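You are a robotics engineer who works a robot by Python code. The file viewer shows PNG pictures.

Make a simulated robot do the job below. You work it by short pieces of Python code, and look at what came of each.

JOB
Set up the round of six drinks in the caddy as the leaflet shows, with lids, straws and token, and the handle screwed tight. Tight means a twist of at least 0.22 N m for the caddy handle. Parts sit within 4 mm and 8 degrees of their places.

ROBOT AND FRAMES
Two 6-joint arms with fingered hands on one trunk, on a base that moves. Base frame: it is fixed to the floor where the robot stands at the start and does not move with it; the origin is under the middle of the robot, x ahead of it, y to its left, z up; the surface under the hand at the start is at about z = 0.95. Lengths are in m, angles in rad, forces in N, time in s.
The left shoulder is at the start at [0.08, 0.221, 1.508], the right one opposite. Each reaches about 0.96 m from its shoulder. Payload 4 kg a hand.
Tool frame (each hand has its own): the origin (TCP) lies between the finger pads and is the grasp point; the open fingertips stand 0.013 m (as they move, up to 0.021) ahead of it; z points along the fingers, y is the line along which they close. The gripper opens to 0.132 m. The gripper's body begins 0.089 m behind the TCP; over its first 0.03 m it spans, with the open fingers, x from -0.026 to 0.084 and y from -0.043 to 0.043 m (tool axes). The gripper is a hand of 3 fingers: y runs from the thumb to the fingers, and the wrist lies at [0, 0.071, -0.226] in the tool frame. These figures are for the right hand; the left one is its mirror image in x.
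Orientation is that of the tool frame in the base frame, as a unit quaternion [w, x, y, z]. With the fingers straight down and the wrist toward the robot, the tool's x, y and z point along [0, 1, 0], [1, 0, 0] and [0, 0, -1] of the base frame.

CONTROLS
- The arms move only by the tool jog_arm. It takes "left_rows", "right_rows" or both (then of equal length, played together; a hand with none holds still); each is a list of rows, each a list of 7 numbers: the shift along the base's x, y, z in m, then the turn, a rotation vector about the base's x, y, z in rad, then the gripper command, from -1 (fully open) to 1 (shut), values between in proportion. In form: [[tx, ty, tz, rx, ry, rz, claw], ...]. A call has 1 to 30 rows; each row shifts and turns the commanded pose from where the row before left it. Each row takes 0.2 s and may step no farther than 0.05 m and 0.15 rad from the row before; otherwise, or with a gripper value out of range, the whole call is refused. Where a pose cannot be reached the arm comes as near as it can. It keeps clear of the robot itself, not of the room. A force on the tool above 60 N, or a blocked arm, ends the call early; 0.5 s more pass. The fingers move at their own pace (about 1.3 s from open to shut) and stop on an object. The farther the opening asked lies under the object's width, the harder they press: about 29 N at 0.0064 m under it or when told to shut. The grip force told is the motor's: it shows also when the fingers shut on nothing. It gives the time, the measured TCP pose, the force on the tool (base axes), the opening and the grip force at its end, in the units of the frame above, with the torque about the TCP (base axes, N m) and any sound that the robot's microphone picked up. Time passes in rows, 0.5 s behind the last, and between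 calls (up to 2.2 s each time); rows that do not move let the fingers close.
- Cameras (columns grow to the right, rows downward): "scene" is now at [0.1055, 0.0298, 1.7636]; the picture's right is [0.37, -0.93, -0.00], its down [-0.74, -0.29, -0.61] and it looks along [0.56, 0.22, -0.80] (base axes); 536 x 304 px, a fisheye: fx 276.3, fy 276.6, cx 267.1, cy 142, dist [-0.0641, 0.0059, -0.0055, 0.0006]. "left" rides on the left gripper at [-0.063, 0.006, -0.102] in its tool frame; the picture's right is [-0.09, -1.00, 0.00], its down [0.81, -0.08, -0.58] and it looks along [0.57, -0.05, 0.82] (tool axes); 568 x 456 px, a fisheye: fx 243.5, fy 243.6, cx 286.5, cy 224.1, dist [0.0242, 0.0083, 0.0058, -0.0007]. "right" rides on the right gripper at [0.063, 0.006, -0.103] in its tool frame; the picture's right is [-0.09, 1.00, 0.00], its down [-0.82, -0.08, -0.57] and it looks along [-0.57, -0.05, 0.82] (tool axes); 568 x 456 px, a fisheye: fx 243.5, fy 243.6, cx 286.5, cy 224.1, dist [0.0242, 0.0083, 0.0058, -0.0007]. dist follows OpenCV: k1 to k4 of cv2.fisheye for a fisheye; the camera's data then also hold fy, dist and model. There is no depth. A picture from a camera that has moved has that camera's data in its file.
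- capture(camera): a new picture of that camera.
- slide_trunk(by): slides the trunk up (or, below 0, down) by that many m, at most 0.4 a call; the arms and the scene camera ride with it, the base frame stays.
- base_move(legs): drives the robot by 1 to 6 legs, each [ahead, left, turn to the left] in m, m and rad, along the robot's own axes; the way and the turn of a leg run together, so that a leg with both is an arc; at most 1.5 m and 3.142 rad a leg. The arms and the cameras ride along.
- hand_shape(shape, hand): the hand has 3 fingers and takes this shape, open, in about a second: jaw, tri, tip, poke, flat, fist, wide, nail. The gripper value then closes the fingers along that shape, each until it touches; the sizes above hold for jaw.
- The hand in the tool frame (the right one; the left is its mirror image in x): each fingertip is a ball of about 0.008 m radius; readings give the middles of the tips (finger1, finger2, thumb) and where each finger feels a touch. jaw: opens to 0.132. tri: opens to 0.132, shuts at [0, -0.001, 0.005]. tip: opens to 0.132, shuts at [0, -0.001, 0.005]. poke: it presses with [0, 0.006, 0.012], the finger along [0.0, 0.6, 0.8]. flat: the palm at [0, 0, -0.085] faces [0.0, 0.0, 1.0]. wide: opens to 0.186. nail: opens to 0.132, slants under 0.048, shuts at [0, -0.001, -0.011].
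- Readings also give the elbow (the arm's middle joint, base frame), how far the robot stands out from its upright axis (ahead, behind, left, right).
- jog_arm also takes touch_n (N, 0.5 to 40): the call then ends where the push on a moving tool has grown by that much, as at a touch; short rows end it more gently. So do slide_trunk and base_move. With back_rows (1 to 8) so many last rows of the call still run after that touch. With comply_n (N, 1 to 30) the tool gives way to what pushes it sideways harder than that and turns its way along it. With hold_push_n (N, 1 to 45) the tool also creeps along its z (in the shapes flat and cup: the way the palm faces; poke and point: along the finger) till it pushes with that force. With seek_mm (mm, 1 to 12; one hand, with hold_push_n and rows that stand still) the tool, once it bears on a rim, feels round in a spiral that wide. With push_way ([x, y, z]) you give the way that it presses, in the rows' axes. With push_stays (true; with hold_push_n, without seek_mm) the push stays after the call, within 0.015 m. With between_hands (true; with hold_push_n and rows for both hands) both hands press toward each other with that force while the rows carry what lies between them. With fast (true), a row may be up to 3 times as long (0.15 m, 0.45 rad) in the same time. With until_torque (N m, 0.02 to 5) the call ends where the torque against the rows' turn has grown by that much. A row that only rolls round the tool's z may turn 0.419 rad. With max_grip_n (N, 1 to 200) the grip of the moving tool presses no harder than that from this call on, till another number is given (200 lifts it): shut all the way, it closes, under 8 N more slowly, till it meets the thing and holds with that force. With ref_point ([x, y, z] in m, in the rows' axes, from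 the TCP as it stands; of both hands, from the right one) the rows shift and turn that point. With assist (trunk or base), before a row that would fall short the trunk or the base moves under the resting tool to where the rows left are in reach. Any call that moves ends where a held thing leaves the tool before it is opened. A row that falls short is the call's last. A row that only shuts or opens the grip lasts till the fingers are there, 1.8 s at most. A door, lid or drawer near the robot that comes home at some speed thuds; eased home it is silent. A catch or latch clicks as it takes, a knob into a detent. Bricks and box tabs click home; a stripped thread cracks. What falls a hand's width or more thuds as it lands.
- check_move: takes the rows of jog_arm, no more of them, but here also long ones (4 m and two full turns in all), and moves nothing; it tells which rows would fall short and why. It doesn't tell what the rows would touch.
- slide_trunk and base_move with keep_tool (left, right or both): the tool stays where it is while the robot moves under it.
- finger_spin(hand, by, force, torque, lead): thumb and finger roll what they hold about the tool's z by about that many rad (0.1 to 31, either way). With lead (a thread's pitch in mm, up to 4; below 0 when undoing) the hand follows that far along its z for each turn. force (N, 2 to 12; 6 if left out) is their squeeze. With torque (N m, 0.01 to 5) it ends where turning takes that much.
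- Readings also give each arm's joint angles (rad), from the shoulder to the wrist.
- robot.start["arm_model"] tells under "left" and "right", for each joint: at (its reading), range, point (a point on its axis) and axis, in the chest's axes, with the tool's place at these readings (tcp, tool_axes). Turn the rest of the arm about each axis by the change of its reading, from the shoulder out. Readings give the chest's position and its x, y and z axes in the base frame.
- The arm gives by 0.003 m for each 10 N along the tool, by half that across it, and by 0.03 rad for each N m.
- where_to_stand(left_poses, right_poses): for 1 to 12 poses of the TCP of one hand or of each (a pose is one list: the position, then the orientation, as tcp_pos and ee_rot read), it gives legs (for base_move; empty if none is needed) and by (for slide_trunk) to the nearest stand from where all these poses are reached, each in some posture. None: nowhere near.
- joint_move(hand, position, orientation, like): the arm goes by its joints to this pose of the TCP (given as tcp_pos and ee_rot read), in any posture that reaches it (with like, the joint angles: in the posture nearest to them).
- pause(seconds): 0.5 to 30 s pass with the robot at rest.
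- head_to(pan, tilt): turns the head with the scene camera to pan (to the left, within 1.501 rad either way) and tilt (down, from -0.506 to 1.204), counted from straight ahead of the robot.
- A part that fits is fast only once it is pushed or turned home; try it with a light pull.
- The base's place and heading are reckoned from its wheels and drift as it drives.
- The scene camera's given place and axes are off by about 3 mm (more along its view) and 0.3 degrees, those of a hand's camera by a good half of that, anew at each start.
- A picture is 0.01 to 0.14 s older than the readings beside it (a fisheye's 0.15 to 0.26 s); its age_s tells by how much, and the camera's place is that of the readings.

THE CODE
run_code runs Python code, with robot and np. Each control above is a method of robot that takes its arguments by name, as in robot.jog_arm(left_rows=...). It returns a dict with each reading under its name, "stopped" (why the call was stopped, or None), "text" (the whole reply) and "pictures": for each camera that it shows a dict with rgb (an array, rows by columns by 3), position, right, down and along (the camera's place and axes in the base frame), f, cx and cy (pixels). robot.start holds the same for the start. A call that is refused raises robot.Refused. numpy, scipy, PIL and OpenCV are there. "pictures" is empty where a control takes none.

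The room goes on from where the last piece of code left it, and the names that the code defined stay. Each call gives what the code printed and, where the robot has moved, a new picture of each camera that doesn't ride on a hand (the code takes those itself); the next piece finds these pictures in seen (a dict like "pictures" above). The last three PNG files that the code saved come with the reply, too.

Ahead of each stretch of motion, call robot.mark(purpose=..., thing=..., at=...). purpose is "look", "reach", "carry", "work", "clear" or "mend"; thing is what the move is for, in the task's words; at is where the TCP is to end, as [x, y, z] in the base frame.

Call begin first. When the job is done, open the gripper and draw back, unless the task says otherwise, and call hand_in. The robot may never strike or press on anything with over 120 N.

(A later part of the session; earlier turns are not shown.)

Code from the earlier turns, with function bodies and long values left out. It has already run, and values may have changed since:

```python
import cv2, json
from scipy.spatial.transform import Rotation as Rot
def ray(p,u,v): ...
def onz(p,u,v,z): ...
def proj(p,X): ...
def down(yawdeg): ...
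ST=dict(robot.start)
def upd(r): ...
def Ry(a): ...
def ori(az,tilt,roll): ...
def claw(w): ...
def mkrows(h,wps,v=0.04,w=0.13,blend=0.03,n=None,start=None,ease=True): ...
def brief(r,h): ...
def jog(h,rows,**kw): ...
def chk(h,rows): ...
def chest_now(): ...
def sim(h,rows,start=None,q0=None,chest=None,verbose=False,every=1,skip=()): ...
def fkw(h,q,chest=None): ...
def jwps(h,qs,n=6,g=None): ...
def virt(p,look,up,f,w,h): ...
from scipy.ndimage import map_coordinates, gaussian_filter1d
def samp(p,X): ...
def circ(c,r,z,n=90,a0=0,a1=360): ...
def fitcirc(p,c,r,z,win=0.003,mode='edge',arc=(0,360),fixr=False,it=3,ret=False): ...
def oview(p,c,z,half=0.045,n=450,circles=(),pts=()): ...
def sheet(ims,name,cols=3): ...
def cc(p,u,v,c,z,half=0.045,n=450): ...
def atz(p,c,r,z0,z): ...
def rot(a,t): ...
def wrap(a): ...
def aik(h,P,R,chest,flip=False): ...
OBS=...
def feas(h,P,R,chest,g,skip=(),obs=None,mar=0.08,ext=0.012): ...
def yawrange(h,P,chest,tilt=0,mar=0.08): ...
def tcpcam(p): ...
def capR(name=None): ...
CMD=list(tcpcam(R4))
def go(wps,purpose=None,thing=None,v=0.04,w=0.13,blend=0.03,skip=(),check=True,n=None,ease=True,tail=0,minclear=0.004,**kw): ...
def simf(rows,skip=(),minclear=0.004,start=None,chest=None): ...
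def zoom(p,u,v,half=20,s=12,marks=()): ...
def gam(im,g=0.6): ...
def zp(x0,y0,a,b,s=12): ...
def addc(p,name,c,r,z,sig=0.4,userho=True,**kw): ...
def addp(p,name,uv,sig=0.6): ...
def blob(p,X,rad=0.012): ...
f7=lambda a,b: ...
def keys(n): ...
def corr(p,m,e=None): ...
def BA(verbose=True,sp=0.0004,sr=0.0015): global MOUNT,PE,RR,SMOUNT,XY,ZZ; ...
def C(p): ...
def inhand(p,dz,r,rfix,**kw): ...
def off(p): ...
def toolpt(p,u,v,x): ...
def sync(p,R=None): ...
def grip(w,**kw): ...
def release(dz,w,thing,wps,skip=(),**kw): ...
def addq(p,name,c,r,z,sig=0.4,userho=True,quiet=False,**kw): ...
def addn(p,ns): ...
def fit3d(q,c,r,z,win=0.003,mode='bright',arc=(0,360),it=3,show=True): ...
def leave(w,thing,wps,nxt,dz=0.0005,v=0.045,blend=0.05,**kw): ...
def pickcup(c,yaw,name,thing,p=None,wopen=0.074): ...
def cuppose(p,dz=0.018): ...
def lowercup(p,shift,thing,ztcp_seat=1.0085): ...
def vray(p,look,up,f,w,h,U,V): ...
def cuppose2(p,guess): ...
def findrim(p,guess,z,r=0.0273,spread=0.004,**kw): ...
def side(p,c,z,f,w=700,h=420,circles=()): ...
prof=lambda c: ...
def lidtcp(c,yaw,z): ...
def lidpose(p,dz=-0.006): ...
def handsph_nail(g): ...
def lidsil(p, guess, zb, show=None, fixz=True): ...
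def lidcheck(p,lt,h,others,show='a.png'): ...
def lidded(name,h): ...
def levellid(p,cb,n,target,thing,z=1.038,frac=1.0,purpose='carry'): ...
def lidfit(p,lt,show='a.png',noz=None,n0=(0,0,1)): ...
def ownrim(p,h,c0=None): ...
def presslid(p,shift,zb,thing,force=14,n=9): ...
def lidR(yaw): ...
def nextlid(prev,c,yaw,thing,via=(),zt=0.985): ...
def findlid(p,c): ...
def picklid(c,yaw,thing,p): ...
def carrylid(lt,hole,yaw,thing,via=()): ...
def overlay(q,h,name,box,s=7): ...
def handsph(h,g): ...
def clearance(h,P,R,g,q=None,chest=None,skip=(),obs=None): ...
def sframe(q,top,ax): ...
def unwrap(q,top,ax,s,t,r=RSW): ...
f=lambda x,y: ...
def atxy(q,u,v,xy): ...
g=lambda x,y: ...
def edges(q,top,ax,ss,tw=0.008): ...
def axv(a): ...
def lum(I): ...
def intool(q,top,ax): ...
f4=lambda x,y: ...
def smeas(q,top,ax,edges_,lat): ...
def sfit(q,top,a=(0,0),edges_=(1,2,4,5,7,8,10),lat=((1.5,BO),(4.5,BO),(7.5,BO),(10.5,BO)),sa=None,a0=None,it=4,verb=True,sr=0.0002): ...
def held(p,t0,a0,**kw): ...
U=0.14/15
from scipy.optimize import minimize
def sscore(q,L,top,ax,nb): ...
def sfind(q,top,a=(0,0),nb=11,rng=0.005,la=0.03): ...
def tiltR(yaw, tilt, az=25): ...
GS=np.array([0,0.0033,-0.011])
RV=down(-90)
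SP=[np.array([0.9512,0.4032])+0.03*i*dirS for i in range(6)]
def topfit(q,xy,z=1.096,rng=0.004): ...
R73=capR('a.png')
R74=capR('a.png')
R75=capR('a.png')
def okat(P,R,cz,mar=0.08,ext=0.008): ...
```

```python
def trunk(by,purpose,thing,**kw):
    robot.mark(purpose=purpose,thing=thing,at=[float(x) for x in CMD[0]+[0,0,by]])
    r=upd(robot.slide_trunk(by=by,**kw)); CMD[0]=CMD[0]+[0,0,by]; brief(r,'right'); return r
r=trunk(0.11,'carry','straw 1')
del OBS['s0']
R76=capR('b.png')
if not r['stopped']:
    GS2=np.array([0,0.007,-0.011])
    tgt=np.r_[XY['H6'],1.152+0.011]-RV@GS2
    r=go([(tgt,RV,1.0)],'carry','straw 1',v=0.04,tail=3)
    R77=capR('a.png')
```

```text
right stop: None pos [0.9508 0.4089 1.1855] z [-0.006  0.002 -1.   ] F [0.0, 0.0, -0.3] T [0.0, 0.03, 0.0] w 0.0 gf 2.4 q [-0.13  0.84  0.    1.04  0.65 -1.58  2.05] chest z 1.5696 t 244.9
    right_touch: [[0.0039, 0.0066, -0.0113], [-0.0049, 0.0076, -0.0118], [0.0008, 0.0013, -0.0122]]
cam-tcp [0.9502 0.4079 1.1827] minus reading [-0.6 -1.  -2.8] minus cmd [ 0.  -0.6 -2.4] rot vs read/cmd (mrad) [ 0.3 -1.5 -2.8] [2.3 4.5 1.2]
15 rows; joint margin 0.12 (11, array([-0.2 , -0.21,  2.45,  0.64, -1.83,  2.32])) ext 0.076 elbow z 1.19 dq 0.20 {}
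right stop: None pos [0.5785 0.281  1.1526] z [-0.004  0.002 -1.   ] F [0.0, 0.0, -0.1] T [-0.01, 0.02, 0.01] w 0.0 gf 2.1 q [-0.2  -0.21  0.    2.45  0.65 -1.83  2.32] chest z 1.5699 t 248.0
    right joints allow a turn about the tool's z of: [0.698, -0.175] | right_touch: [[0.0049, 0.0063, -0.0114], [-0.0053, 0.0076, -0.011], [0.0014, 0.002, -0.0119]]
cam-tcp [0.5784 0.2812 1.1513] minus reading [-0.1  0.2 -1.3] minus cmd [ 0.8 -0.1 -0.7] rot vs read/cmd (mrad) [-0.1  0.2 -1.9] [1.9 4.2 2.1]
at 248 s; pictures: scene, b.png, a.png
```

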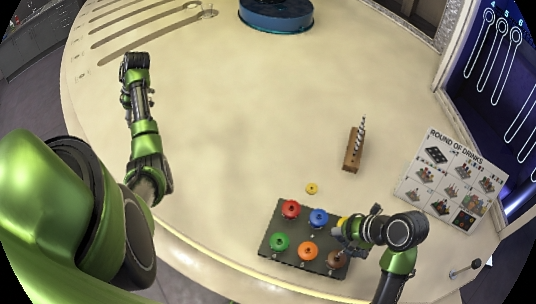

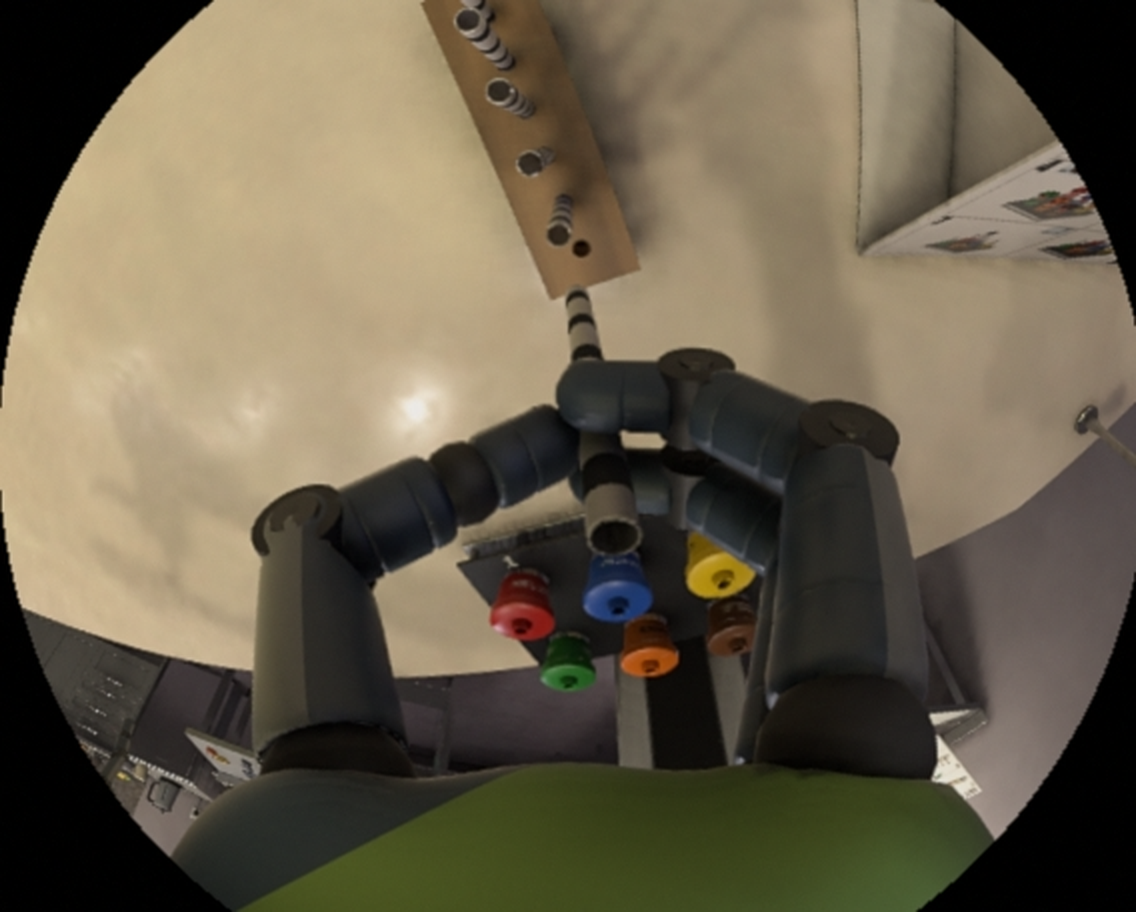

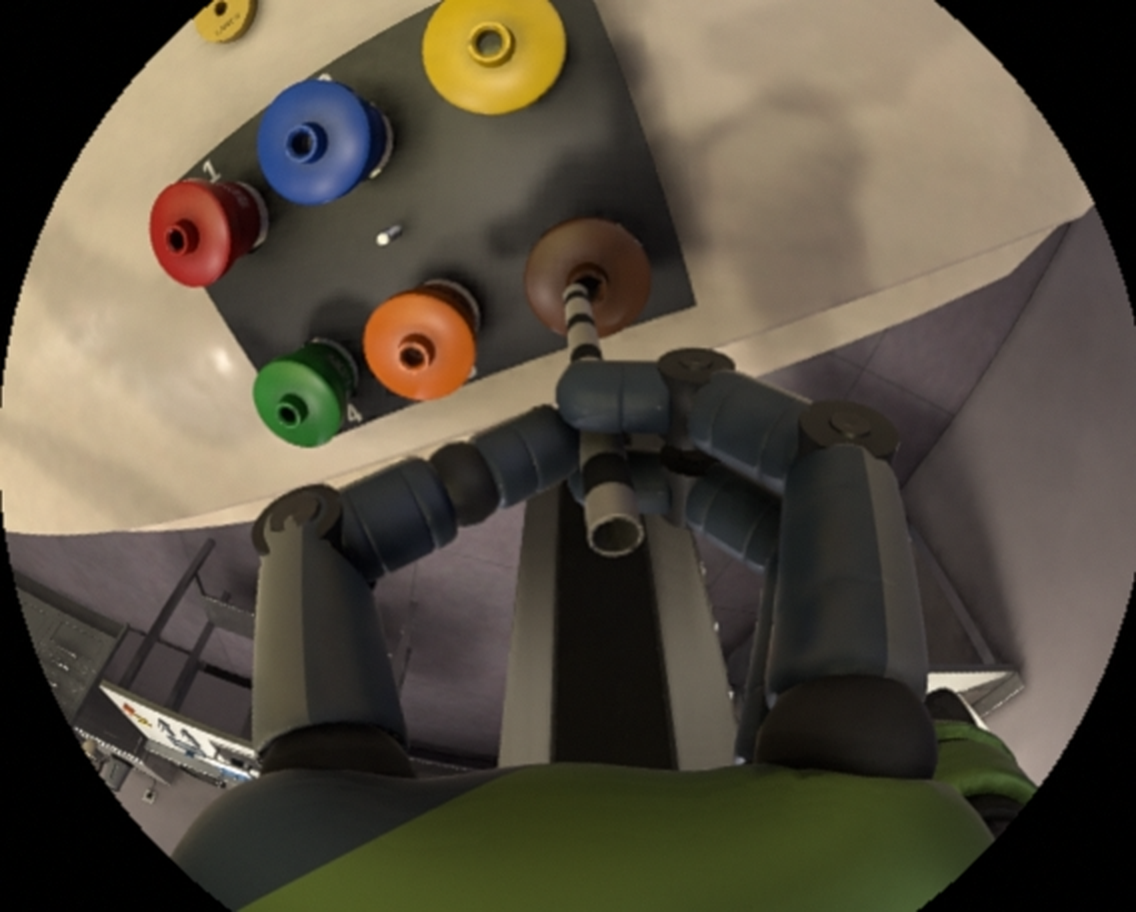

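```python
sheet([zoom(R76,292,160,30,12),gam(zoom(R77,292,150,30,12))],'a.png',2)
```

```text
at 248 s; pictures: a.png
```

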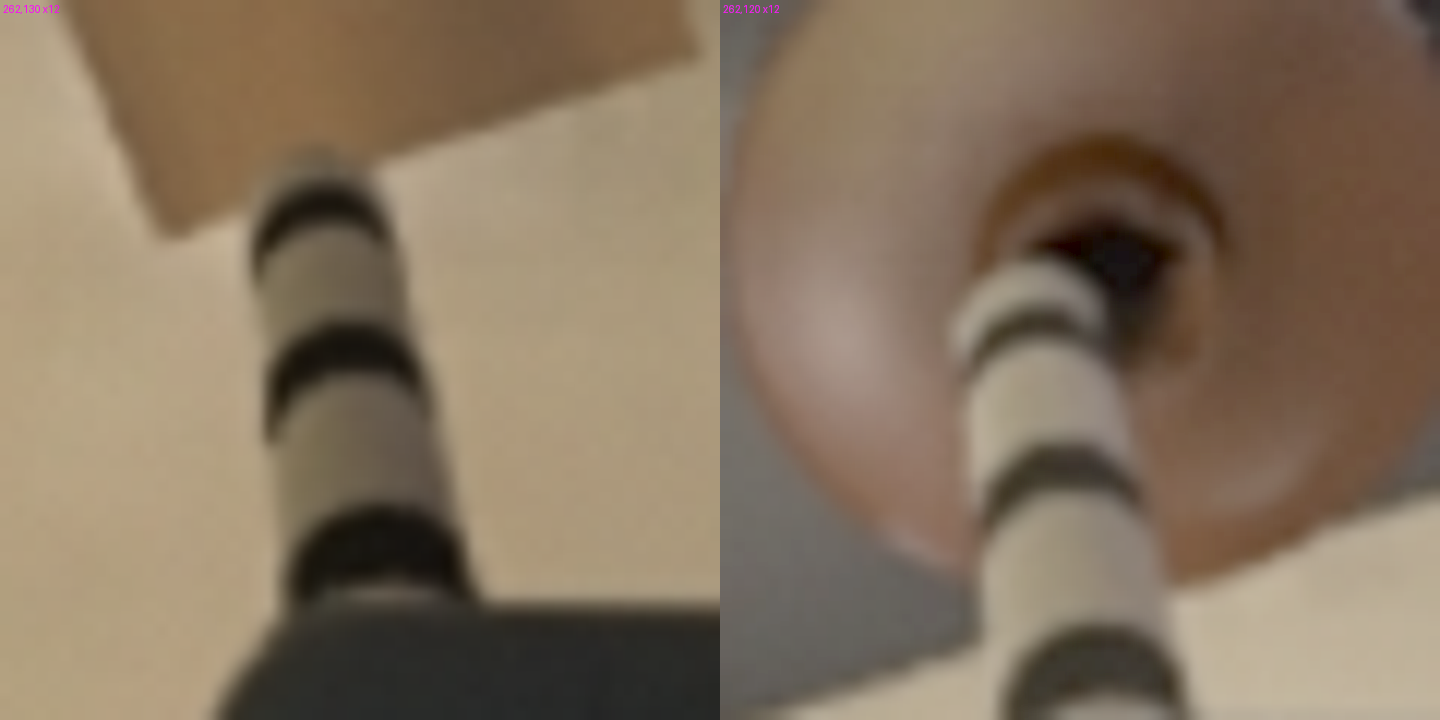

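```python
RSW=0.005
def hmodel(p,x):
    P,R=tcpcam(p); a=np.array([x[2],x[1],1.]); a/=np.linalg.norm(a); g=np.array([x[4] if len(x)>4 else 0,x[0],-0.011])
    return P+R@(g-x[3]*a),R@a
def hscore(p,q,IM,x,parts=False):
    top,ax=hmodel(p,x); e1,e2=sframe(q,top,ax)
    def S(X,im):
        uv=proj(q,X); return map_coordinates(im,[uv[...,1],uv[...,0]],order=1,mode='nearest')
    t=np.linspace(-0.004,0.004,7); d=np.sqrt(RSW**2-t**2)
    def surf(ns): return top+(np.array(ns)*U)[:,None,None]*ax+t[None,:,None]*e2+d[None,:,None]*e1
    sc=0
    for n in (1,10,13): sc+=S(surf([n-0.5,n-0.25,n+1.25,n+1.5]),IM[0]).mean()-S(surf([n+0.25,n+0.5,n+0.75]),IM[0]).mean()
    sc+=0.5*(S(surf([8.25,8.5]),IM[0]).mean()-S(surf([7.5,7.75]),IM[0]).mean())
    ss=np.r_[np.arange(0.2,2.0,0.3),np.arange(8,14.8,0.25)]*U; dist=np.linalg.norm(top+ss[:,None]*ax-q['position'],axis=1); h=(0.6*dist/243.5)[:,None]; sil=0
    for sd in (-1,1):
        A=top+ss[:,None]*ax+sd*(RSW-h)*e2; B=top+ss[:,None]*ax+sd*(RSW+h)*e2
        sil+=np.sqrt(sum((S(A,im)-S(B,im))**2 for im in IM[1:])).mean()
    th=np.linspace(0,2*np.pi,24,endpoint=False); c=np.cos(th)[:,None]*e1+np.sin(th)[:,None]*e2
    rg=np.minimum(S(top+0.0047*c,IM[0])-S(top+0.0036*c,IM[0]),0.6).mean()
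    return (sc,sil,rg) if parts else sc+2*sil+2*rg
def hfit(p,x0=(0.007,-0.04,0,0.031),show=None,coarse=True):
    q=C(p); up=cv2.GaussianBlur(p['rgb'].astype(np.float32),(0,0),0.4); IM=[np.log(lum(up)+10)]+[np.log(up[...,k]+20) for k in range(3)]
    x0=np.array(x0,float)
    if coarse:
        G=[(hscore(p,q,IM,[y,a,0,s]),y,a,s) for y in x0[0]+np.arange(-0.003,0.0021,0.001) for a in x0[1]+np.arange(-0.12,0.121,0.01) for s in x0[3]+np.arange(-0.008,0.0081,0.002)]
        _,y,a,s=max(G); x0=np.array([y,a,0,s])
    sc=np.array([1e-3,1e-2,1e-2,1e-3])
    s=minimize(lambda z:-hscore(p,q,IM,x0+z*sc)+0.01*(x0[2]/0.01+z[2])**2,np.zeros(4),method='Nelder-Mead',options=dict(xatol=0.02,fatol=1e-4,initial_simplex=np.r_[np.zeros((1,4)),0.5*np.eye(4)]))
    x=x0+s.x*sc; top,ax=hmodel(p,x); foot=top+0.14*ax
    print('held: y0 %.1f mm, tilt y %.2f x %.2f deg, top %.1f mm above tips'%(x[0]*1e3,np.degrees(x[1]),np.degrees(x[2]),x[3]*1e3),np.round(hscore(p,q,IM,x,True),2),'foot',foot.round(4),'axis',ax.round(3))
    return x,top,ax
def smarks(p,top,ax):
    q=C(p); e1,e2=sframe(q,top,ax); th=np.linspace(-np.pi/2,np.pi/2,9); c=np.cos(th)[:,None]*e1+np.sin(th)[:,None]*e2
    return np.concatenate([proj(q,top+n*U*ax+RSW*c) for n in (0,1,2,8,10,11,13,14,15)]+[proj(q,top-RSW*c)])
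ims=[]
for p in (R76,R77):
    x,top,ax=hfit(p); ims.append(gam(zoom(p,298,208,75,6,marks=smarks(p,top,ax))))
sheet(ims,'a.png',2)
q=C(R77)
for h in range(1,7):
    print(h,XY['H%d'%h].round(4),fitcirc(q,XY['H%d'%h],0.0303,1.031,win=0.003,mode='chroma',it=3),fitcirc(q,XY['H%d'%h],0.0077,1.040,win=0.0012,mode='bright'))
```

```text
held: y0 7.1 mm, tilt y -2.29 x 0.26 deg, top 30.9 mm above tips [3.04 1.13 0.6 ] foot [0.9503 0.4053 1.0847] axis [ 0.     0.042 -0.999]
held: y0 7.1 mm, tilt y -2.51 x 0.26 deg, top 30.5 mm above tips [3.24 0.89 0.59] foot [0.5784 0.279  1.0529] axis [ 0.     0.046 -0.999]
1 [0.6402 0.4822] (array([0.6401, 0.4793]), np.float64(0.02919630135376306), np.float64(0.00012217977873674526)) (array([0.6401, 0.482 ]), np.float64(0.007655239970446766), np.float64(3.0407162321572506e-05))
2 [0.6645 0.3932] (array([0.6638, 0.3925]), np.float64(0.03023836224251922), np.float64(0.00043742481427123253)) (array([0.6646, 0.3931]), np.float64(0.0077216296483796866), np.float64(3.047981623464707e-05))
3 [0.6892 0.3042] (array([0.6887, 0.3033]), np.float64(0.03106322314812628), np.float64(0.00012554179383420482)) (array([0.689 , 0.3036]), np.float64(0.007729149006333359), np.float64(2.591284791584941e-05))
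4 [0.5288 0.4516] (array([0.5295, 0.4471]), np.float64(0.029243378396525258), np.float64(0.00020118149599294803)) (array([0.5278, 0.4501]), np.float64(0.007582910574760485), np.float64(4.088836330713502e-05))
5 [0.5524 0.3626] (array([0.5522, 0.3627]), np.float64(0.031038192136469467), np.float64(0.00030625783129234474)) (array([0.5519, 0.3625]), np.float64(0.007669140894282026), np.float64(2.2484756798327264e-05))
6 [0.5775 0.2742] (array([0.5787, 0.2734]), np.float64(0.03002474006502438), np.float64(0.00034464771244696255)) (array([0.5775, 0.2735]), np.float64(0.007580735179421583), np.float64(8.511606974444252e-05))
at 248 s; pictures: a.png
```

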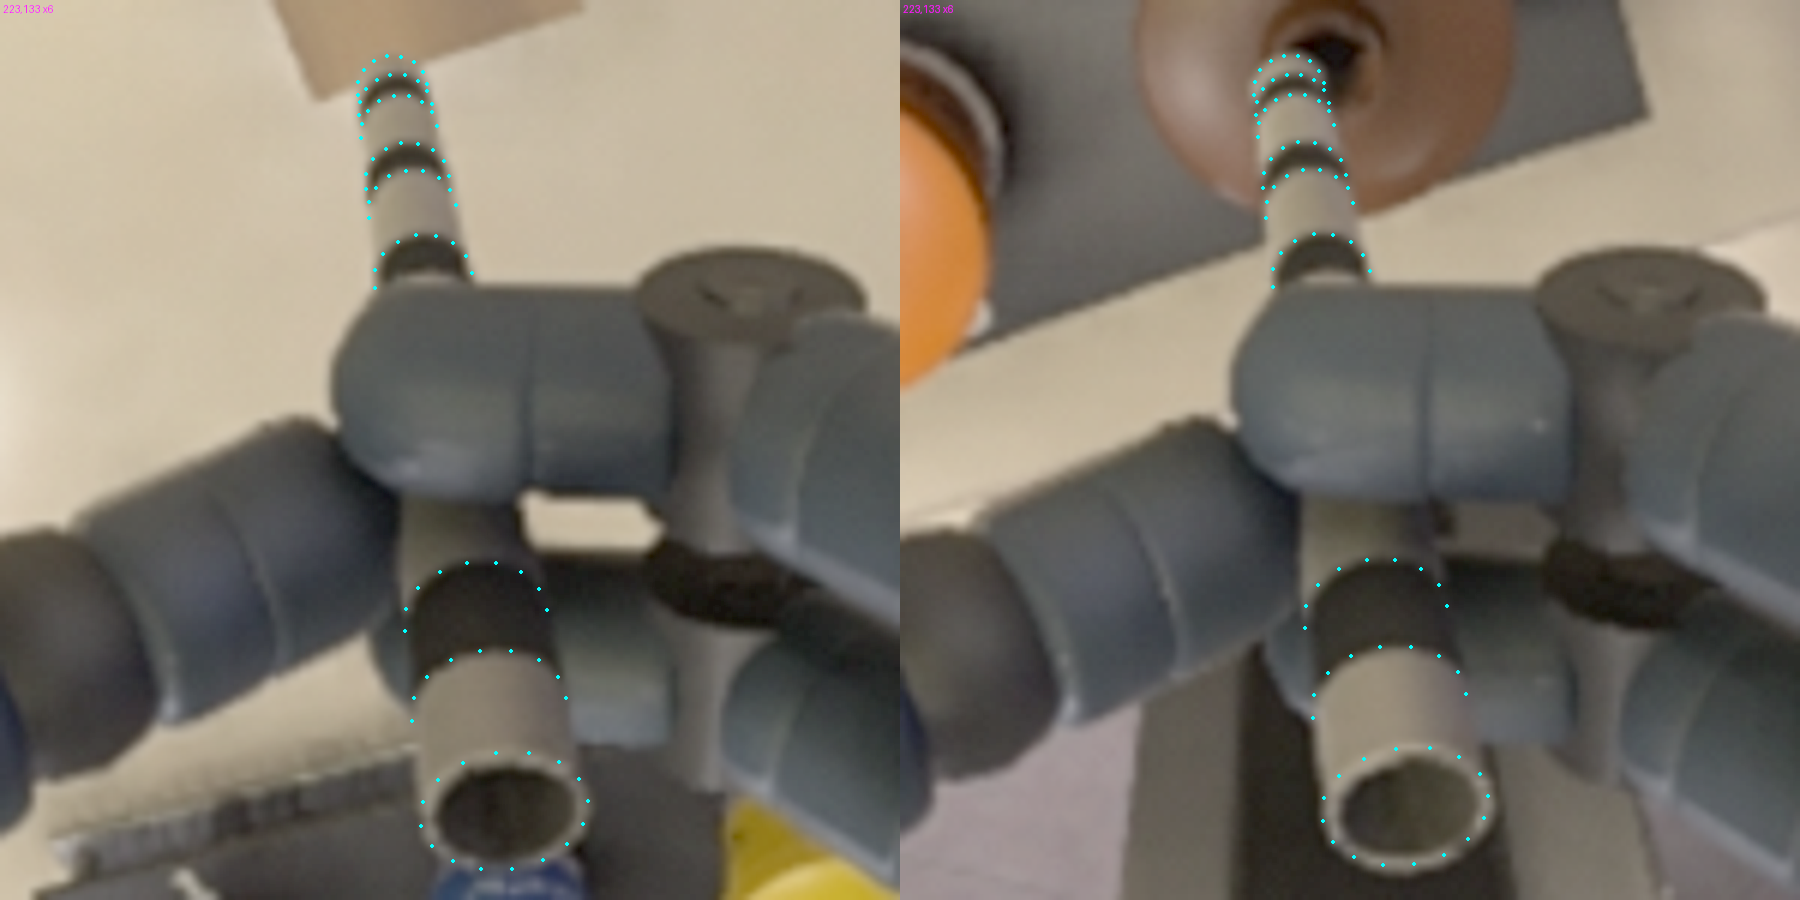

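```python
def aimstraw(p,top,ax,xy,zf):
    """commanded pose that puts the straw upright with its foot at (xy,zf)"""
    P,R=tcpcam(p); foot=top+0.14*ax; v=np.cross(ax,[0,0,-1.]); Q=Rot.from_rotvec(v).as_matrix()
    Pn=np.r_[xy,zf]+Q@(P-foot)
    return p['cmd'][0]+(Pn-P),Q@p['cmd'][1]
def nozzle(p,h):
    q=C(p); a=fitcirc(q,XY['H%d'%h],0.0077,1.040,win=0.0012,mode='bright'); print('nozzle',h,a[0].round(4),round(a[1],4),'res %.5f'%a[2],((a[0]-XY['H%d'%h])*1e3).round(1)); return a[0]
x,top,ax=hfit(R77)
Pn,Rn=aimstraw(R77,top,ax,[0.5777,0.2735],1.0445); print(Pn-CMD[0])
r=go([(Pn,Rn,1.0)],'carry','straw 1',n=3,tail=3)
R78=capR(); x,top,ax=hfit(R78,x); nz=nozzle(R78,6); nozzle(R78,5); nozzle(R78,3); print(fitcirc(C(R78),XY['H6'],0.0303,1.031,win=0.003,mode='chroma',it=3))
gam(zoom(R78,292,150,30,14,marks=np.r_[smarks(R78,top,ax),proj(C(R78),np.r_[nz,1.04]+0.0077*np.array([[np.cos(a),np.sin(a),0] for a in np.arange(0,6.28,0.4)]))])).save('a.png')
```

```text
held: y0 7.1 mm, tilt y -2.51 x 0.26 deg, top 30.5 mm above tips [3.24 0.89 0.59] foot [0.5784 0.279  1.0529] axis [ 0.     0.046 -0.999]
[-0.0007 -0.001  -0.0086]
6 rows; joint margin 0.13 (0, array([-0.21, -0.2 ,  2.44,  0.63, -1.83,  2.32])) ext 0.396 elbow z 1.19 dq 0.03 {}
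right stop: None pos [0.5758 0.281  1.1441] z [ 0.    -0.046 -0.999] F [-0.4, -0.5, 0.8] T [0.02, -0.03, -0.02] w 0.0 gf 2.3 q [-0.23 -0.21  0.    2.44  0.59 -1.83  2.32] chest z 1.5699 t 249.3
    right joints allow a turn about the tool's z of: [0.698, -0.175] | right_touch: [[0.0049, 0.0063, -0.0113], [-0.0049, 0.0068, -0.0115], [0.0012, 0.0023, -0.0122]]
cam-tcp [0.5779 0.2794 1.1431] minus reading [ 2.1 -1.6 -1. ] minus cmd [ 1.1 -0.8 -0.3] rot vs read/cmd (mrad) [ 2.2  1.6 -3.5] [2.  1.6 0.5]
held: y0 7.2 mm, tilt y -2.60 x 0.28 deg, top 30.5 mm above tips [3.23 0.91 0.58] foot [0.5783 0.2729 1.0449] axis [ 0.003  0.002 -1.   ]
nozzle 6 [0.5774 0.2733] 0.0079 res 0.00013 [-0.1 -1. ]
nozzle 5 [0.5525 0.3622] 0.0077 res 0.00003 [ 0.1 -0.4]
nozzle 3 [0.6896 0.3031] 0.0077 res 0.00002 [ 0.4 -1.1]
(array([0.5794, 0.273 ]), np.float64(0.030047669557935773), np.float64(0.0002687017239102595))
at 249 s; pictures: scene, a.png
```

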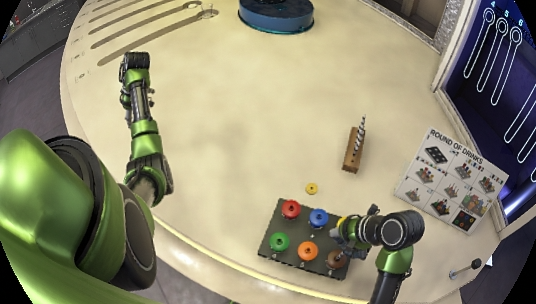

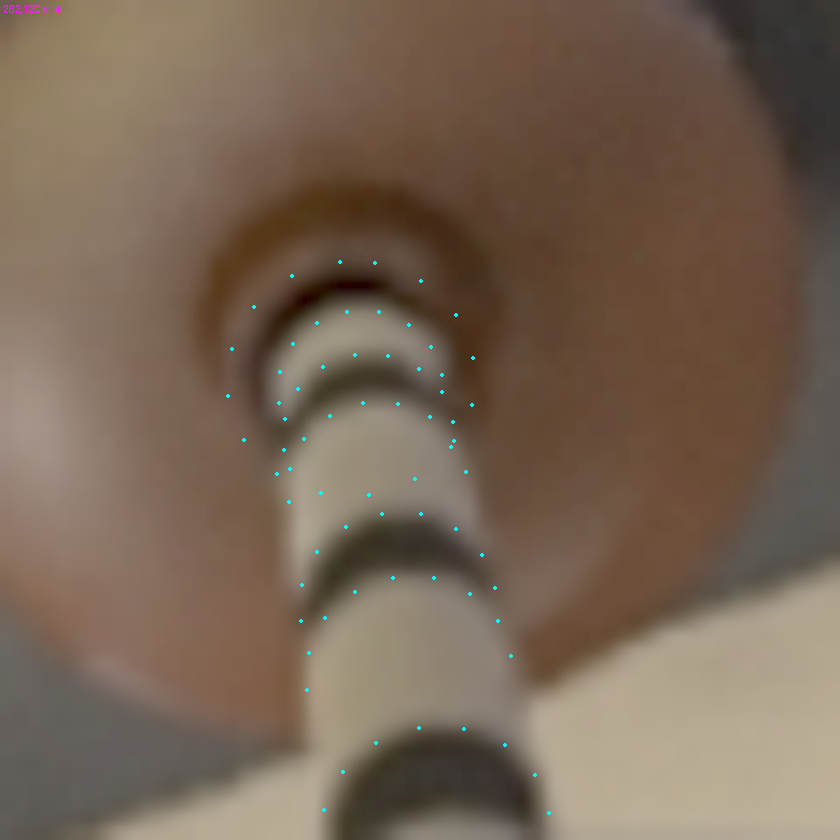

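```python
r=go([(CMD[0]+[-0.0004,0.0003,-0.022],CMD[1],1.0)],'carry','straw 1',v=0.007,skip=('cola','cola_n'),tail=2)
R79=capR(); x,top,ax=hfit(R79,x); print(ST['right_mean force'])
gam(zoom(R79,298,208,80,6,marks=smarks(R79,top,ax))).save('a.png')
```

```text
7 rows; joint margin 0.15  ext 0.382 elbow z 1.20 dq 0.02 {}
right stop: None pos [0.5757 0.281  1.1205] z [-0.002 -0.046 -0.999] F [0.6, -0.4, 0.4] T [0.03, -0.02, -0.01] w 0.0 gf 2.0 q [-0.23 -0.25  0.    2.39  0.58 -1.77  2.28] chest z 1.5699 t 250.9
    right joints allow a turn about the tool's z of: [0.698, -0.349] | right_touch: [[0.0054, 0.0062, -0.011], [-0.0049, 0.007, -0.0105], [0.0011, 0.0019, -0.0116]]
cam-tcp [0.5774 0.2796 1.1203] minus reading [ 1.7 -1.4 -0.2] minus cmd [ 1.  -0.9 -1.1] rot vs read/cmd (mrad) [ 0.3 -1.1 -0.8] [0.1 0.8 1.2]
held: y0 7.2 mm, tilt y -2.65 x 0.31 deg, top 30.5 mm above tips [3.11 0.97 0.58] foot [0.5779 0.273  1.0221] axis [ 0.004  0.001 -1.   ]
[0.14, -0.29, -0.11]
at 251 s; pictures: scene, a.png
```

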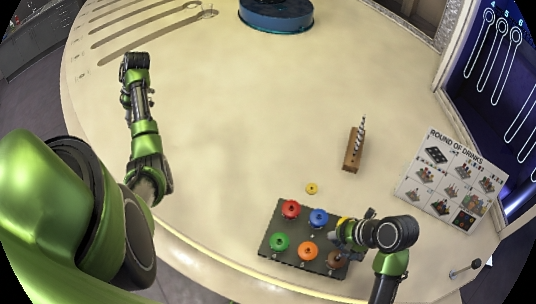

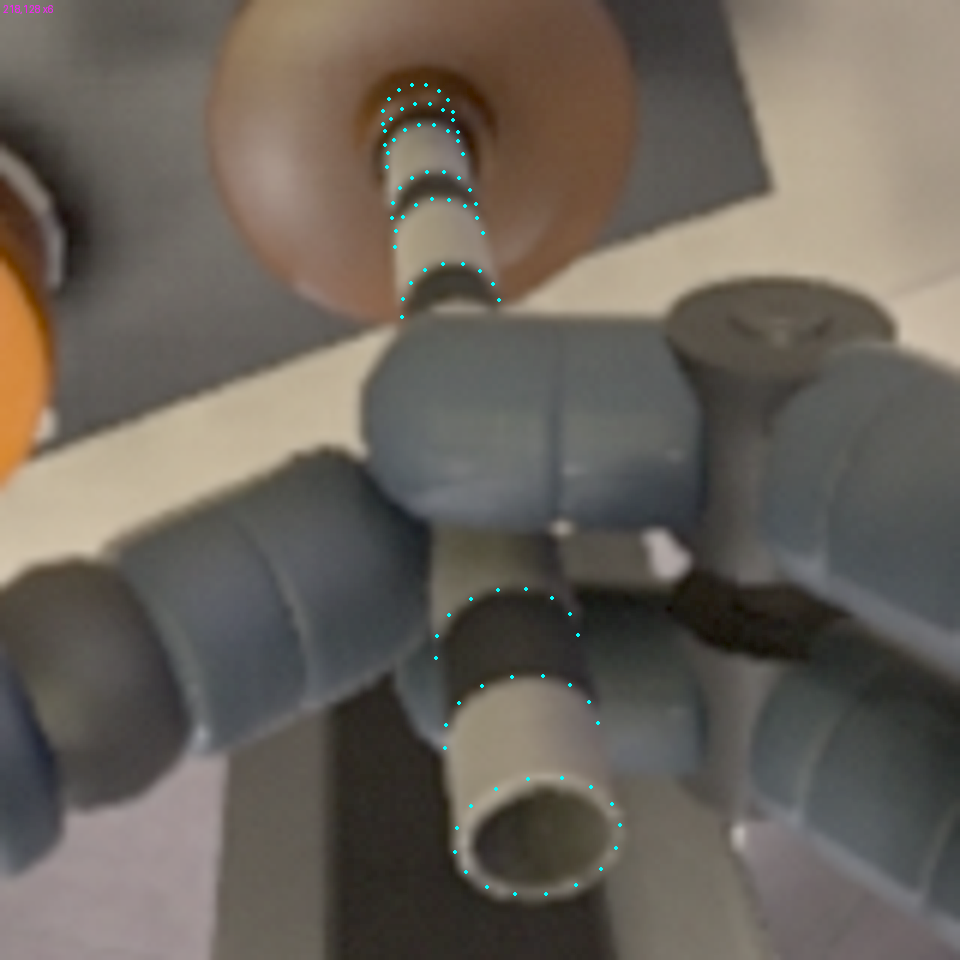

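```python
r=go([(CMD[0]+[0,0,-0.050],CMD[1],1.0)],'carry','straw 1',v=0.02,skip=('cola','cola_n'))
R80=capR(); x,top,ax=hfit(R80,x,coarse=False)
Rk=CMD[1].copy()
r=go([(CMD[0]+[0,0,-0.016],CMD[1],1.0)],'carry','straw 1',n=8,ease=False,skip=('cola','cola_n'),touch_n=1.5,tail=2)
R81=capR()
if r['stopped']: sync(R81,Rk)
x,top,ax=hfit(R81,x); print(ST['right_mean force'])
gam(zoom(R81,298,208,90,5,marks=smarks(R81,top,ax))).save('a.png')
```

```text
5 rows; joint margin 0.20  ext 0.347 elbow z 1.20 dq 0.04 {}
right stop: None pos [0.5764 0.2819 1.0709] z [ 0.    -0.046 -0.999] F [-0.2, 1.1, -0.2] T [0.02, -0.02, 0.01] w 0.0 gf 1.7 q [-0.24 -0.3   0.    2.28  0.57 -1.62  2.19] chest z 1.5699 t 252.4
    right joints allow a turn about the tool's z of: [0.698, -0.524] | right_touch: [[0.0053, 0.0055, -0.0112], [-0.0044, 0.007, -0.0104], [0.0012, 0.0022, -0.0115]]
cam-tcp [0.5778 0.2798 1.0697] minus reading [ 1.4 -2.1 -1.2] minus cmd [ 1.4 -0.6 -1.7] rot vs read/cmd (mrad) [ 0.3  0.5 -3.2] [0.1 0.4 0.8]
held: y0 7.4 mm, tilt y -1.94 x -1.26 deg, top 31.1 mm above tips [1.07 0.32 0.56] foot [0.5754 0.2716 0.9721] axis [-0.022 -0.012 -1.   ]
10 rows; joint margin 0.30  ext 0.336 elbow z 1.20 dq 0.01 {}
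right stop: stopped in row 9 (right hand): the force on the tool changed by as much as was asked; the commanded pose now lies on the row's line, as far along as the tool got pos [0.5772 0.2814 1.0582] z [ 0.    -0.046 -0.999] F [-1.0, 0.5, 0.6] T [0.03, -0.01, -0.01] w 0.0 gf 2.4 q [-0.23 -0.31  0.    2.25  0.57 -1.59  2.16] chest z 1.5698 t 254.7
    right joints allow a turn about the tool's z of: [0.698, -0.524] | stopped in row 9 (right hand): the force on the tool changed by as much as was asked; the commanded pose now lies on the row's line, as far along as the tool got | right_touch: [[0.0052, 0.0067, -0.012], [-0.0048, 0.0078, -0.012], [-0.0002, 0.0006, -0.0119]]
cam-tcp [0.5784 0.2797 1.0584] minus reading [ 1.2 -1.7  0.2] minus cmd [ 1.2 -1.7  0.2] rot vs read/cmd (mrad) [ 0.2  1.7 -2.8] [ 0.2  1.7 -2.8]
held: y0 8.3 mm, tilt y -4.42 x 0.10 deg, top 33.3 mm above tips [0.92 0.29 0.59] foot [0.5784 0.2752 0.9631] axis [-0.     0.031 -1.   ]
[0.14, -0.29, -0.11]
at 255 s; pictures: scene, a.png
```

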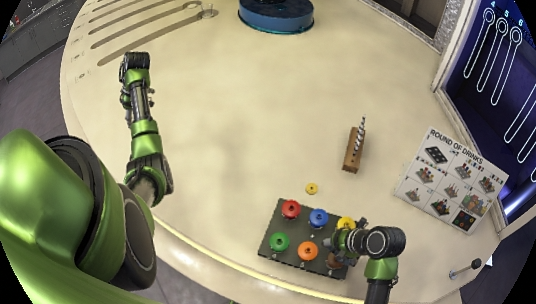

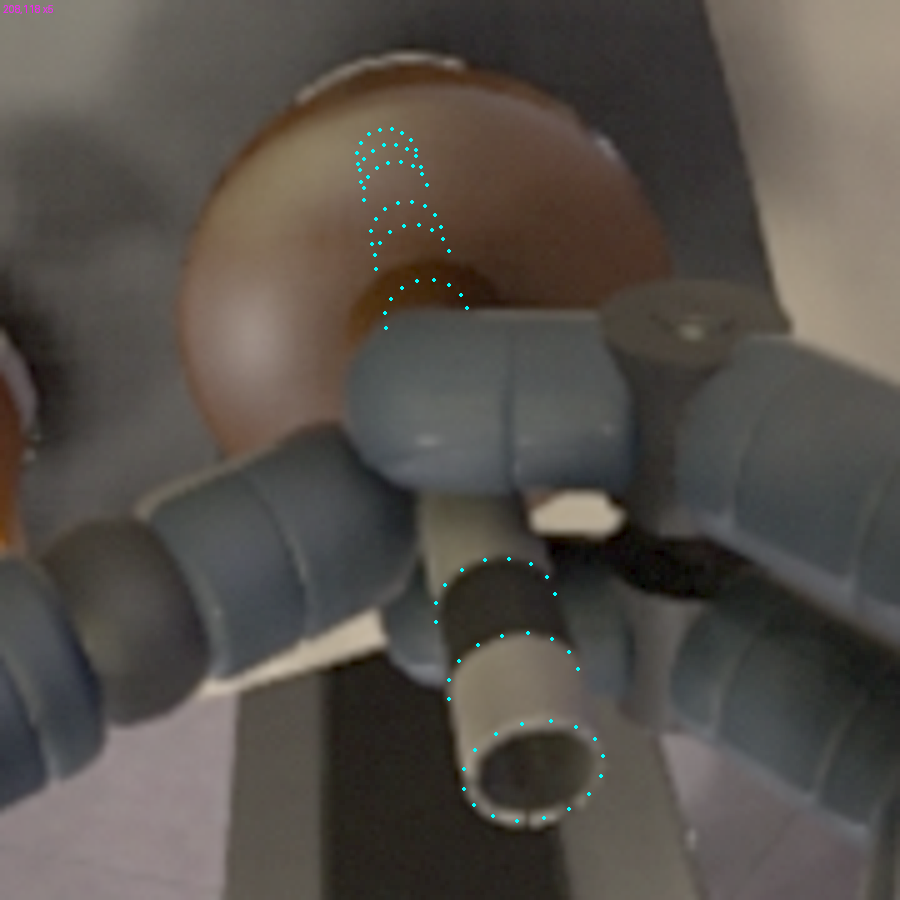

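```python
robot.mark(purpose='clear',thing='straw 1',at=[float(x) for x in CMD[0]])
r=jog('right',[[0,0,0,0,0,0,claw(w)] for w in (0.004,0.008,0.012,0.016,0.020)])
R82=capR('a.png'); print(R82['tips']); 
p_,scv=topfit(C(R82),XY['H6'],z=1.103,rng=0.007); print(p_,scv, fitcirc(C(R82),XY['H6'],0.0303,1.031,win=0.003,mode='chroma',it=3), fitcirc(C(R80),XY['H6'],0.0303,1.031,win=0.003,mode='chroma',it=3))
```

```text
right stop: None pos [0.5771 0.2815 1.0583] z [ 0.    -0.042 -0.999] F [0.5, 0.5, 0.5] T [-0.01, -0.02, 0.0] w 0.022 gf 0.0 q [-0.23 -0.31  0.    2.25  0.57 -1.59  2.16] chest z 1.5699 t 256.9
    right joints allow a turn about the tool's z of: [0.698, -0.524] | right_touch: [[0.0048, 0.0212, -0.0115], [-0.0047, 0.0217, -0.0117], -]
cam-tcp [0.5783 0.2798 1.0585] minus reading [ 1.2 -1.7  0.2] minus cmd [ 0.4  0.1 -0.5] rot vs read/cmd (mrad) [-3.7  1.5 -0.7] [-0.   1.3  1.3]
[[ 0.0116  0.0199 -0.0113]
 [-0.0126  0.0198 -0.0115]
 [ 0.0003 -0.0186 -0.0122]]
[0.5723 0.2727] 0.12203246158568838 (array([0.5781, 0.2712]), np.float64(0.03097996025595971), np.float64(0.0007104604785474478)) (array([0.5799, 0.2725]), np.float64(0.029484852169517056), np.float64(0.0003091291385140943))
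at 257 s; pictures: scene, a.png
```

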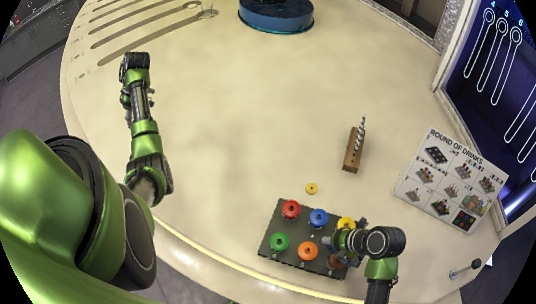

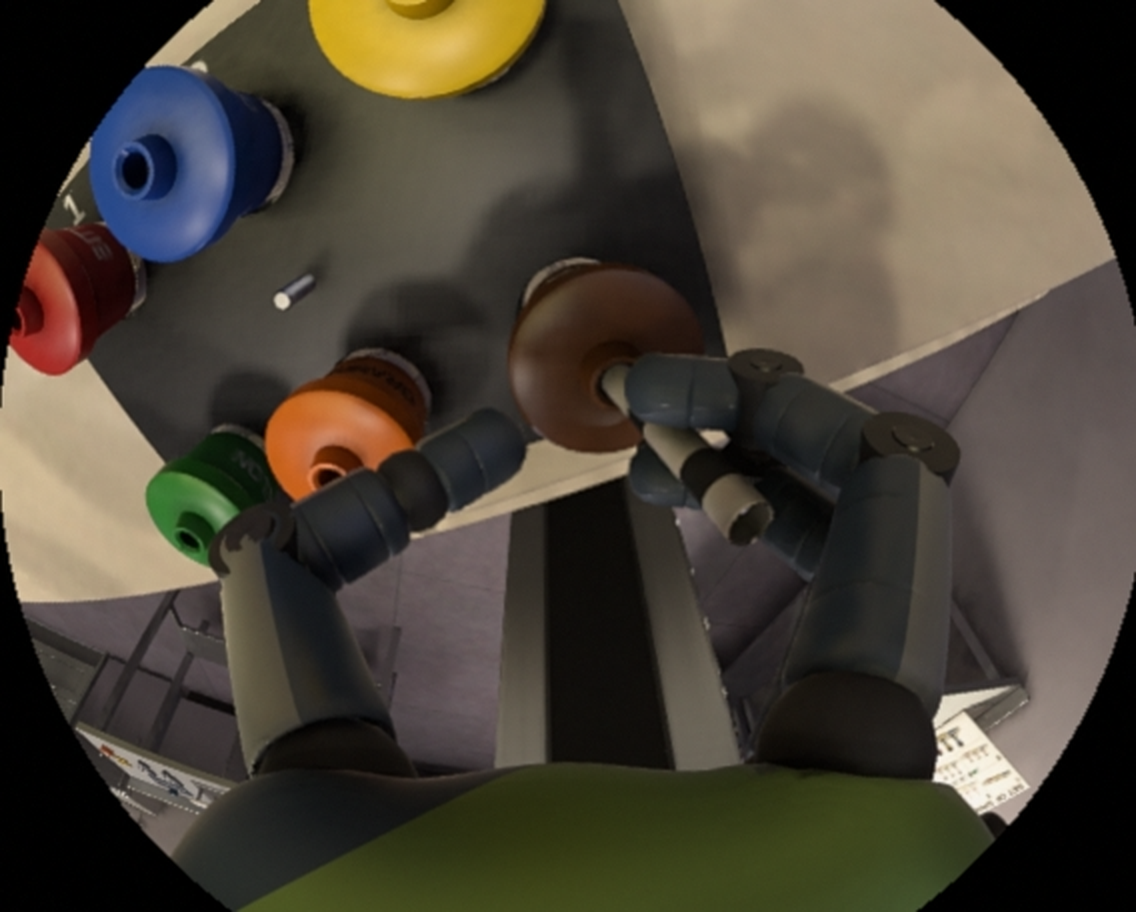

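```python
q=C(R82); P,R=tcpcam(R82)
d=ray(q,749/2-.25,521/2-.25)
for zt in (1.098,1.100,1.102): 
    T=onz(q,749/2-.25,521/2-.25,zt); print(zt,T.round(4),(R.T@(T-P)*1e3).round(1))
g=P+R@np.array([0,0.0214,-0.0115]); print('grip',g)
for p in (R79,R80,R81,R82):
    qq=C(p); print([ (h,fitcirc(qq,XY['H%d'%h],0.0077,1.040,win=0.0012,mode='bright')[0].round(4)) for h in (2,)])
ims=[]
for p in (R81,R82):
    qq=C(p); th=np.arange(0,6.28,0.2); m=np.r_[proj(qq,np.r_[0.5779,0.2733,1.031]+0.0303*np.c_[np.cos(th),np.sin(th),0*th]),proj(qq,np.r_[0.5779,0.2733,1.040]+0.0077*np.c_[np.cos(th),np.sin(th),0*th][::2])]
    ims.append(gam(zoom(p,310,200,85,5,marks=m)))
sheet(ims,'a.png',2)
```

```text
1.098 [0.5752 0.2467 1.098 ] [ -3.3  34.9 -37.9]
1.1 [0.5773 0.2477 1.1   ] [ -1.2  34.  -40. ]
1.102 [0.5793 0.2487 1.102 ] [  0.9  33.1 -42. ]
grip [0.5784 0.2589 1.071 ]
[(2, array([0.6648, 0.3917]))]
[(2, array([0.6644, 0.3909]))]
[(2, array([0.6647, 0.3936]))]
[(2, array([0.6646, 0.3933]))]
at 257 s; pictures: a.png
```

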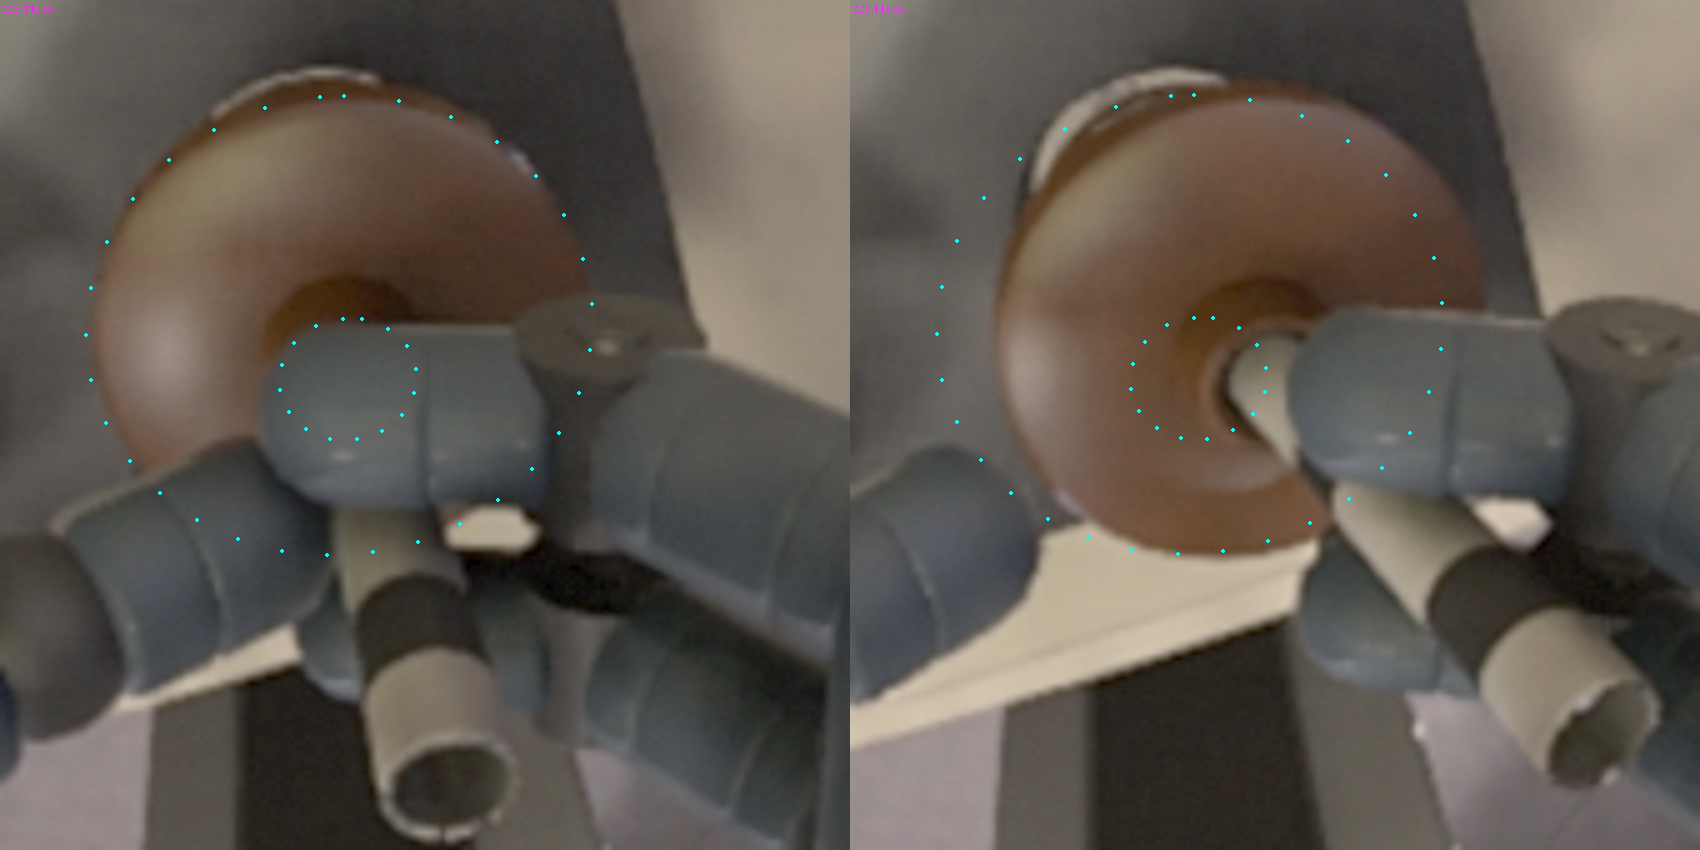

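```python
r=go([(CMD[0]+[0,0.0142,0.0005],CMD[1],claw(0.02))],'mend','straw 1',n=6,skip=('cola','cola_n'),tail=2)
R83=capR(); print(R83['tips'],ST['right_mean force'])
def lidmarks(p,xy):
    qq=C(p); th=np.arange(0,6.28,0.2); c=np.c_[np.cos(th),np.sin(th),0*th]
    return np.r_[proj(qq,np.r_[xy,1.031]+0.0303*c),proj(qq,np.r_[xy,1.040]+0.0077*c[::2])]
gam(zoom(R83,320,200,95,5,marks=lidmarks(R83,[0.5779,0.2733]))).save('a.png')
```

```text
8 rows; joint margin 0.33  ext 0.333 elbow z 1.20 dq 0.01 {}
right stop: None pos [0.5785 0.2962 1.0599] z [ 0.    -0.048 -0.999] F [-0.5, 0.9, 0.6] T [0.0, 0.0, -0.01] w 0.0191 gf 0.0 q [-0.28 -0.29  0.    2.23  0.56 -1.57  2.2 ] chest z 1.5699 t 258.8
    right joints allow a turn about the tool's z of: [0.698, -0.698] | right_touch: [[0.0053, 0.0199, -0.0113], [-0.0054, 0.0201, -0.0113], -]
cam-tcp [0.5788 0.2941 1.058 ] minus reading [ 0.3 -2.1 -1.9] minus cmd [ 0.9  0.2 -1.5] rot vs read/cmd (mrad) [ 3.7  0.1 -0.4] [ 1.4 -0.   1.6]
[[ 0.0114  0.0183 -0.0111]
 [-0.0124  0.0182 -0.0101]
 [ 0.0003 -0.0186 -0.0122]] [-0.14, -0.35, -0.02]
at 259 s; pictures: scene, a.png
```

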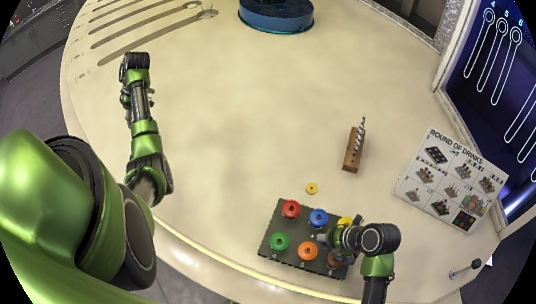

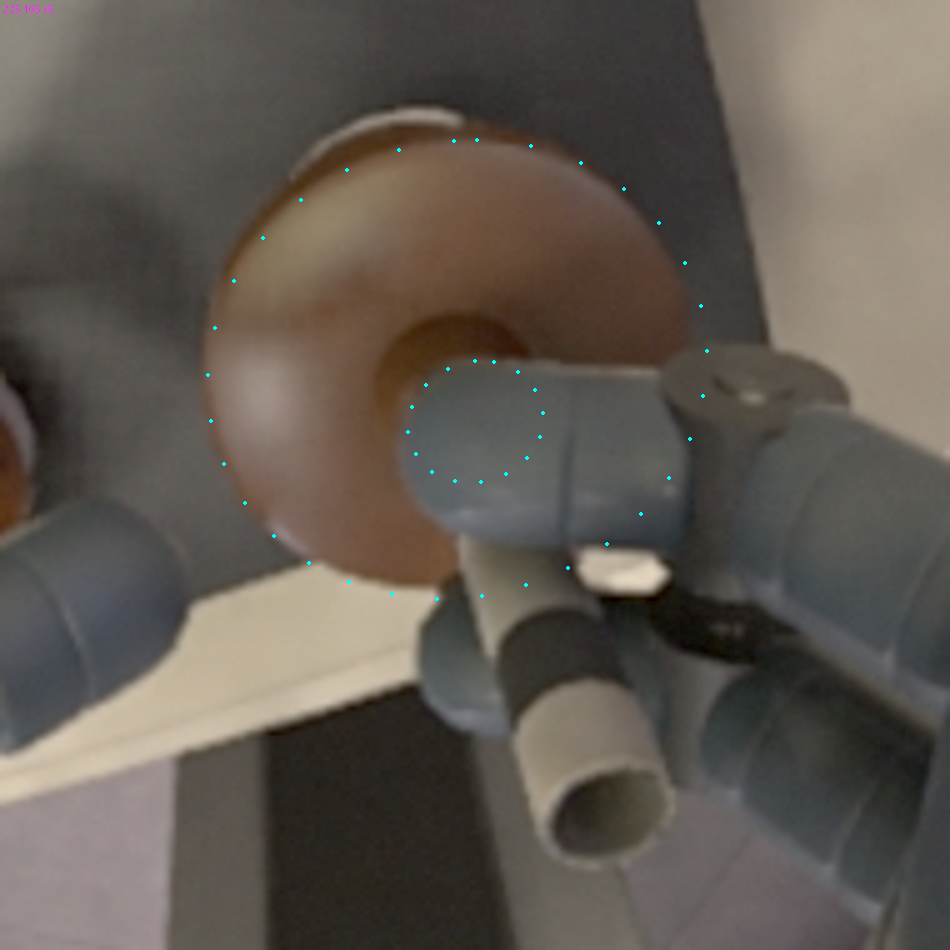

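```python
q=C(R83); P,R=tcpcam(R83); T=onz(q,345.5,267.1,1.103); print(T,(R.T@(T-P)*1e3).round(1), P+R@np.array([0,0.02,-0.011]))
r=go([(CMD[0]+[0,0,-0.002],CMD[1],claw(0.02)),(CMD[0]+[0,-0.0062,-0.019],CMD[1],claw(0.02))],'mend','straw 1',n=9,ease=False,blend=0.001,skip=('cola','cola_n'),tail=2)
R84=capR(); print(R84['tips'],ST['right_mean force'])
gam(zoom(R84,320,225,105,4,marks=lidmarks(R84,[0.5779,0.2733]))).save('a.png')
```

```text
[0.5798 0.2741 1.103 ] [  0.9  22.  -44. ] [0.5788 0.2746 1.0699]
11 rows; joint margin 0.35  ext 0.321 elbow z 1.20 dq 0.01 {'orange': (0.019, 10), 'orange_n': (0.028, 10)}
right stop: None pos [0.5782 0.2878 1.0406] z [ 0.    -0.044 -0.999] F [0.2, -0.5, 0.0] T [0.02, 0.04, -0.02] w 0.0193 gf 0.0 q [-0.26 -0.31  0.    2.19  0.56 -1.53  2.15] chest z 1.5699 t 261.1
    right joints allow a turn about the tool's z of: [0.698, -0.698]
cam-tcp [0.5778 0.2879 1.0395] minus reading [-0.4  0.1 -1.1] minus cmd [-0.1  0.2 -1.1] rot vs read/cmd (mrad) [ 1.6 -0.8  0.3] [ 3.4 -0.9  2.3]
[[ 0.0114  0.0183 -0.0111]
 [-0.0124  0.0182 -0.0101]
 [ 0.0003 -0.0186 -0.0122]] [-0.05, -0.47, -0.02]
at 261 s; pictures: scene, a.png
```

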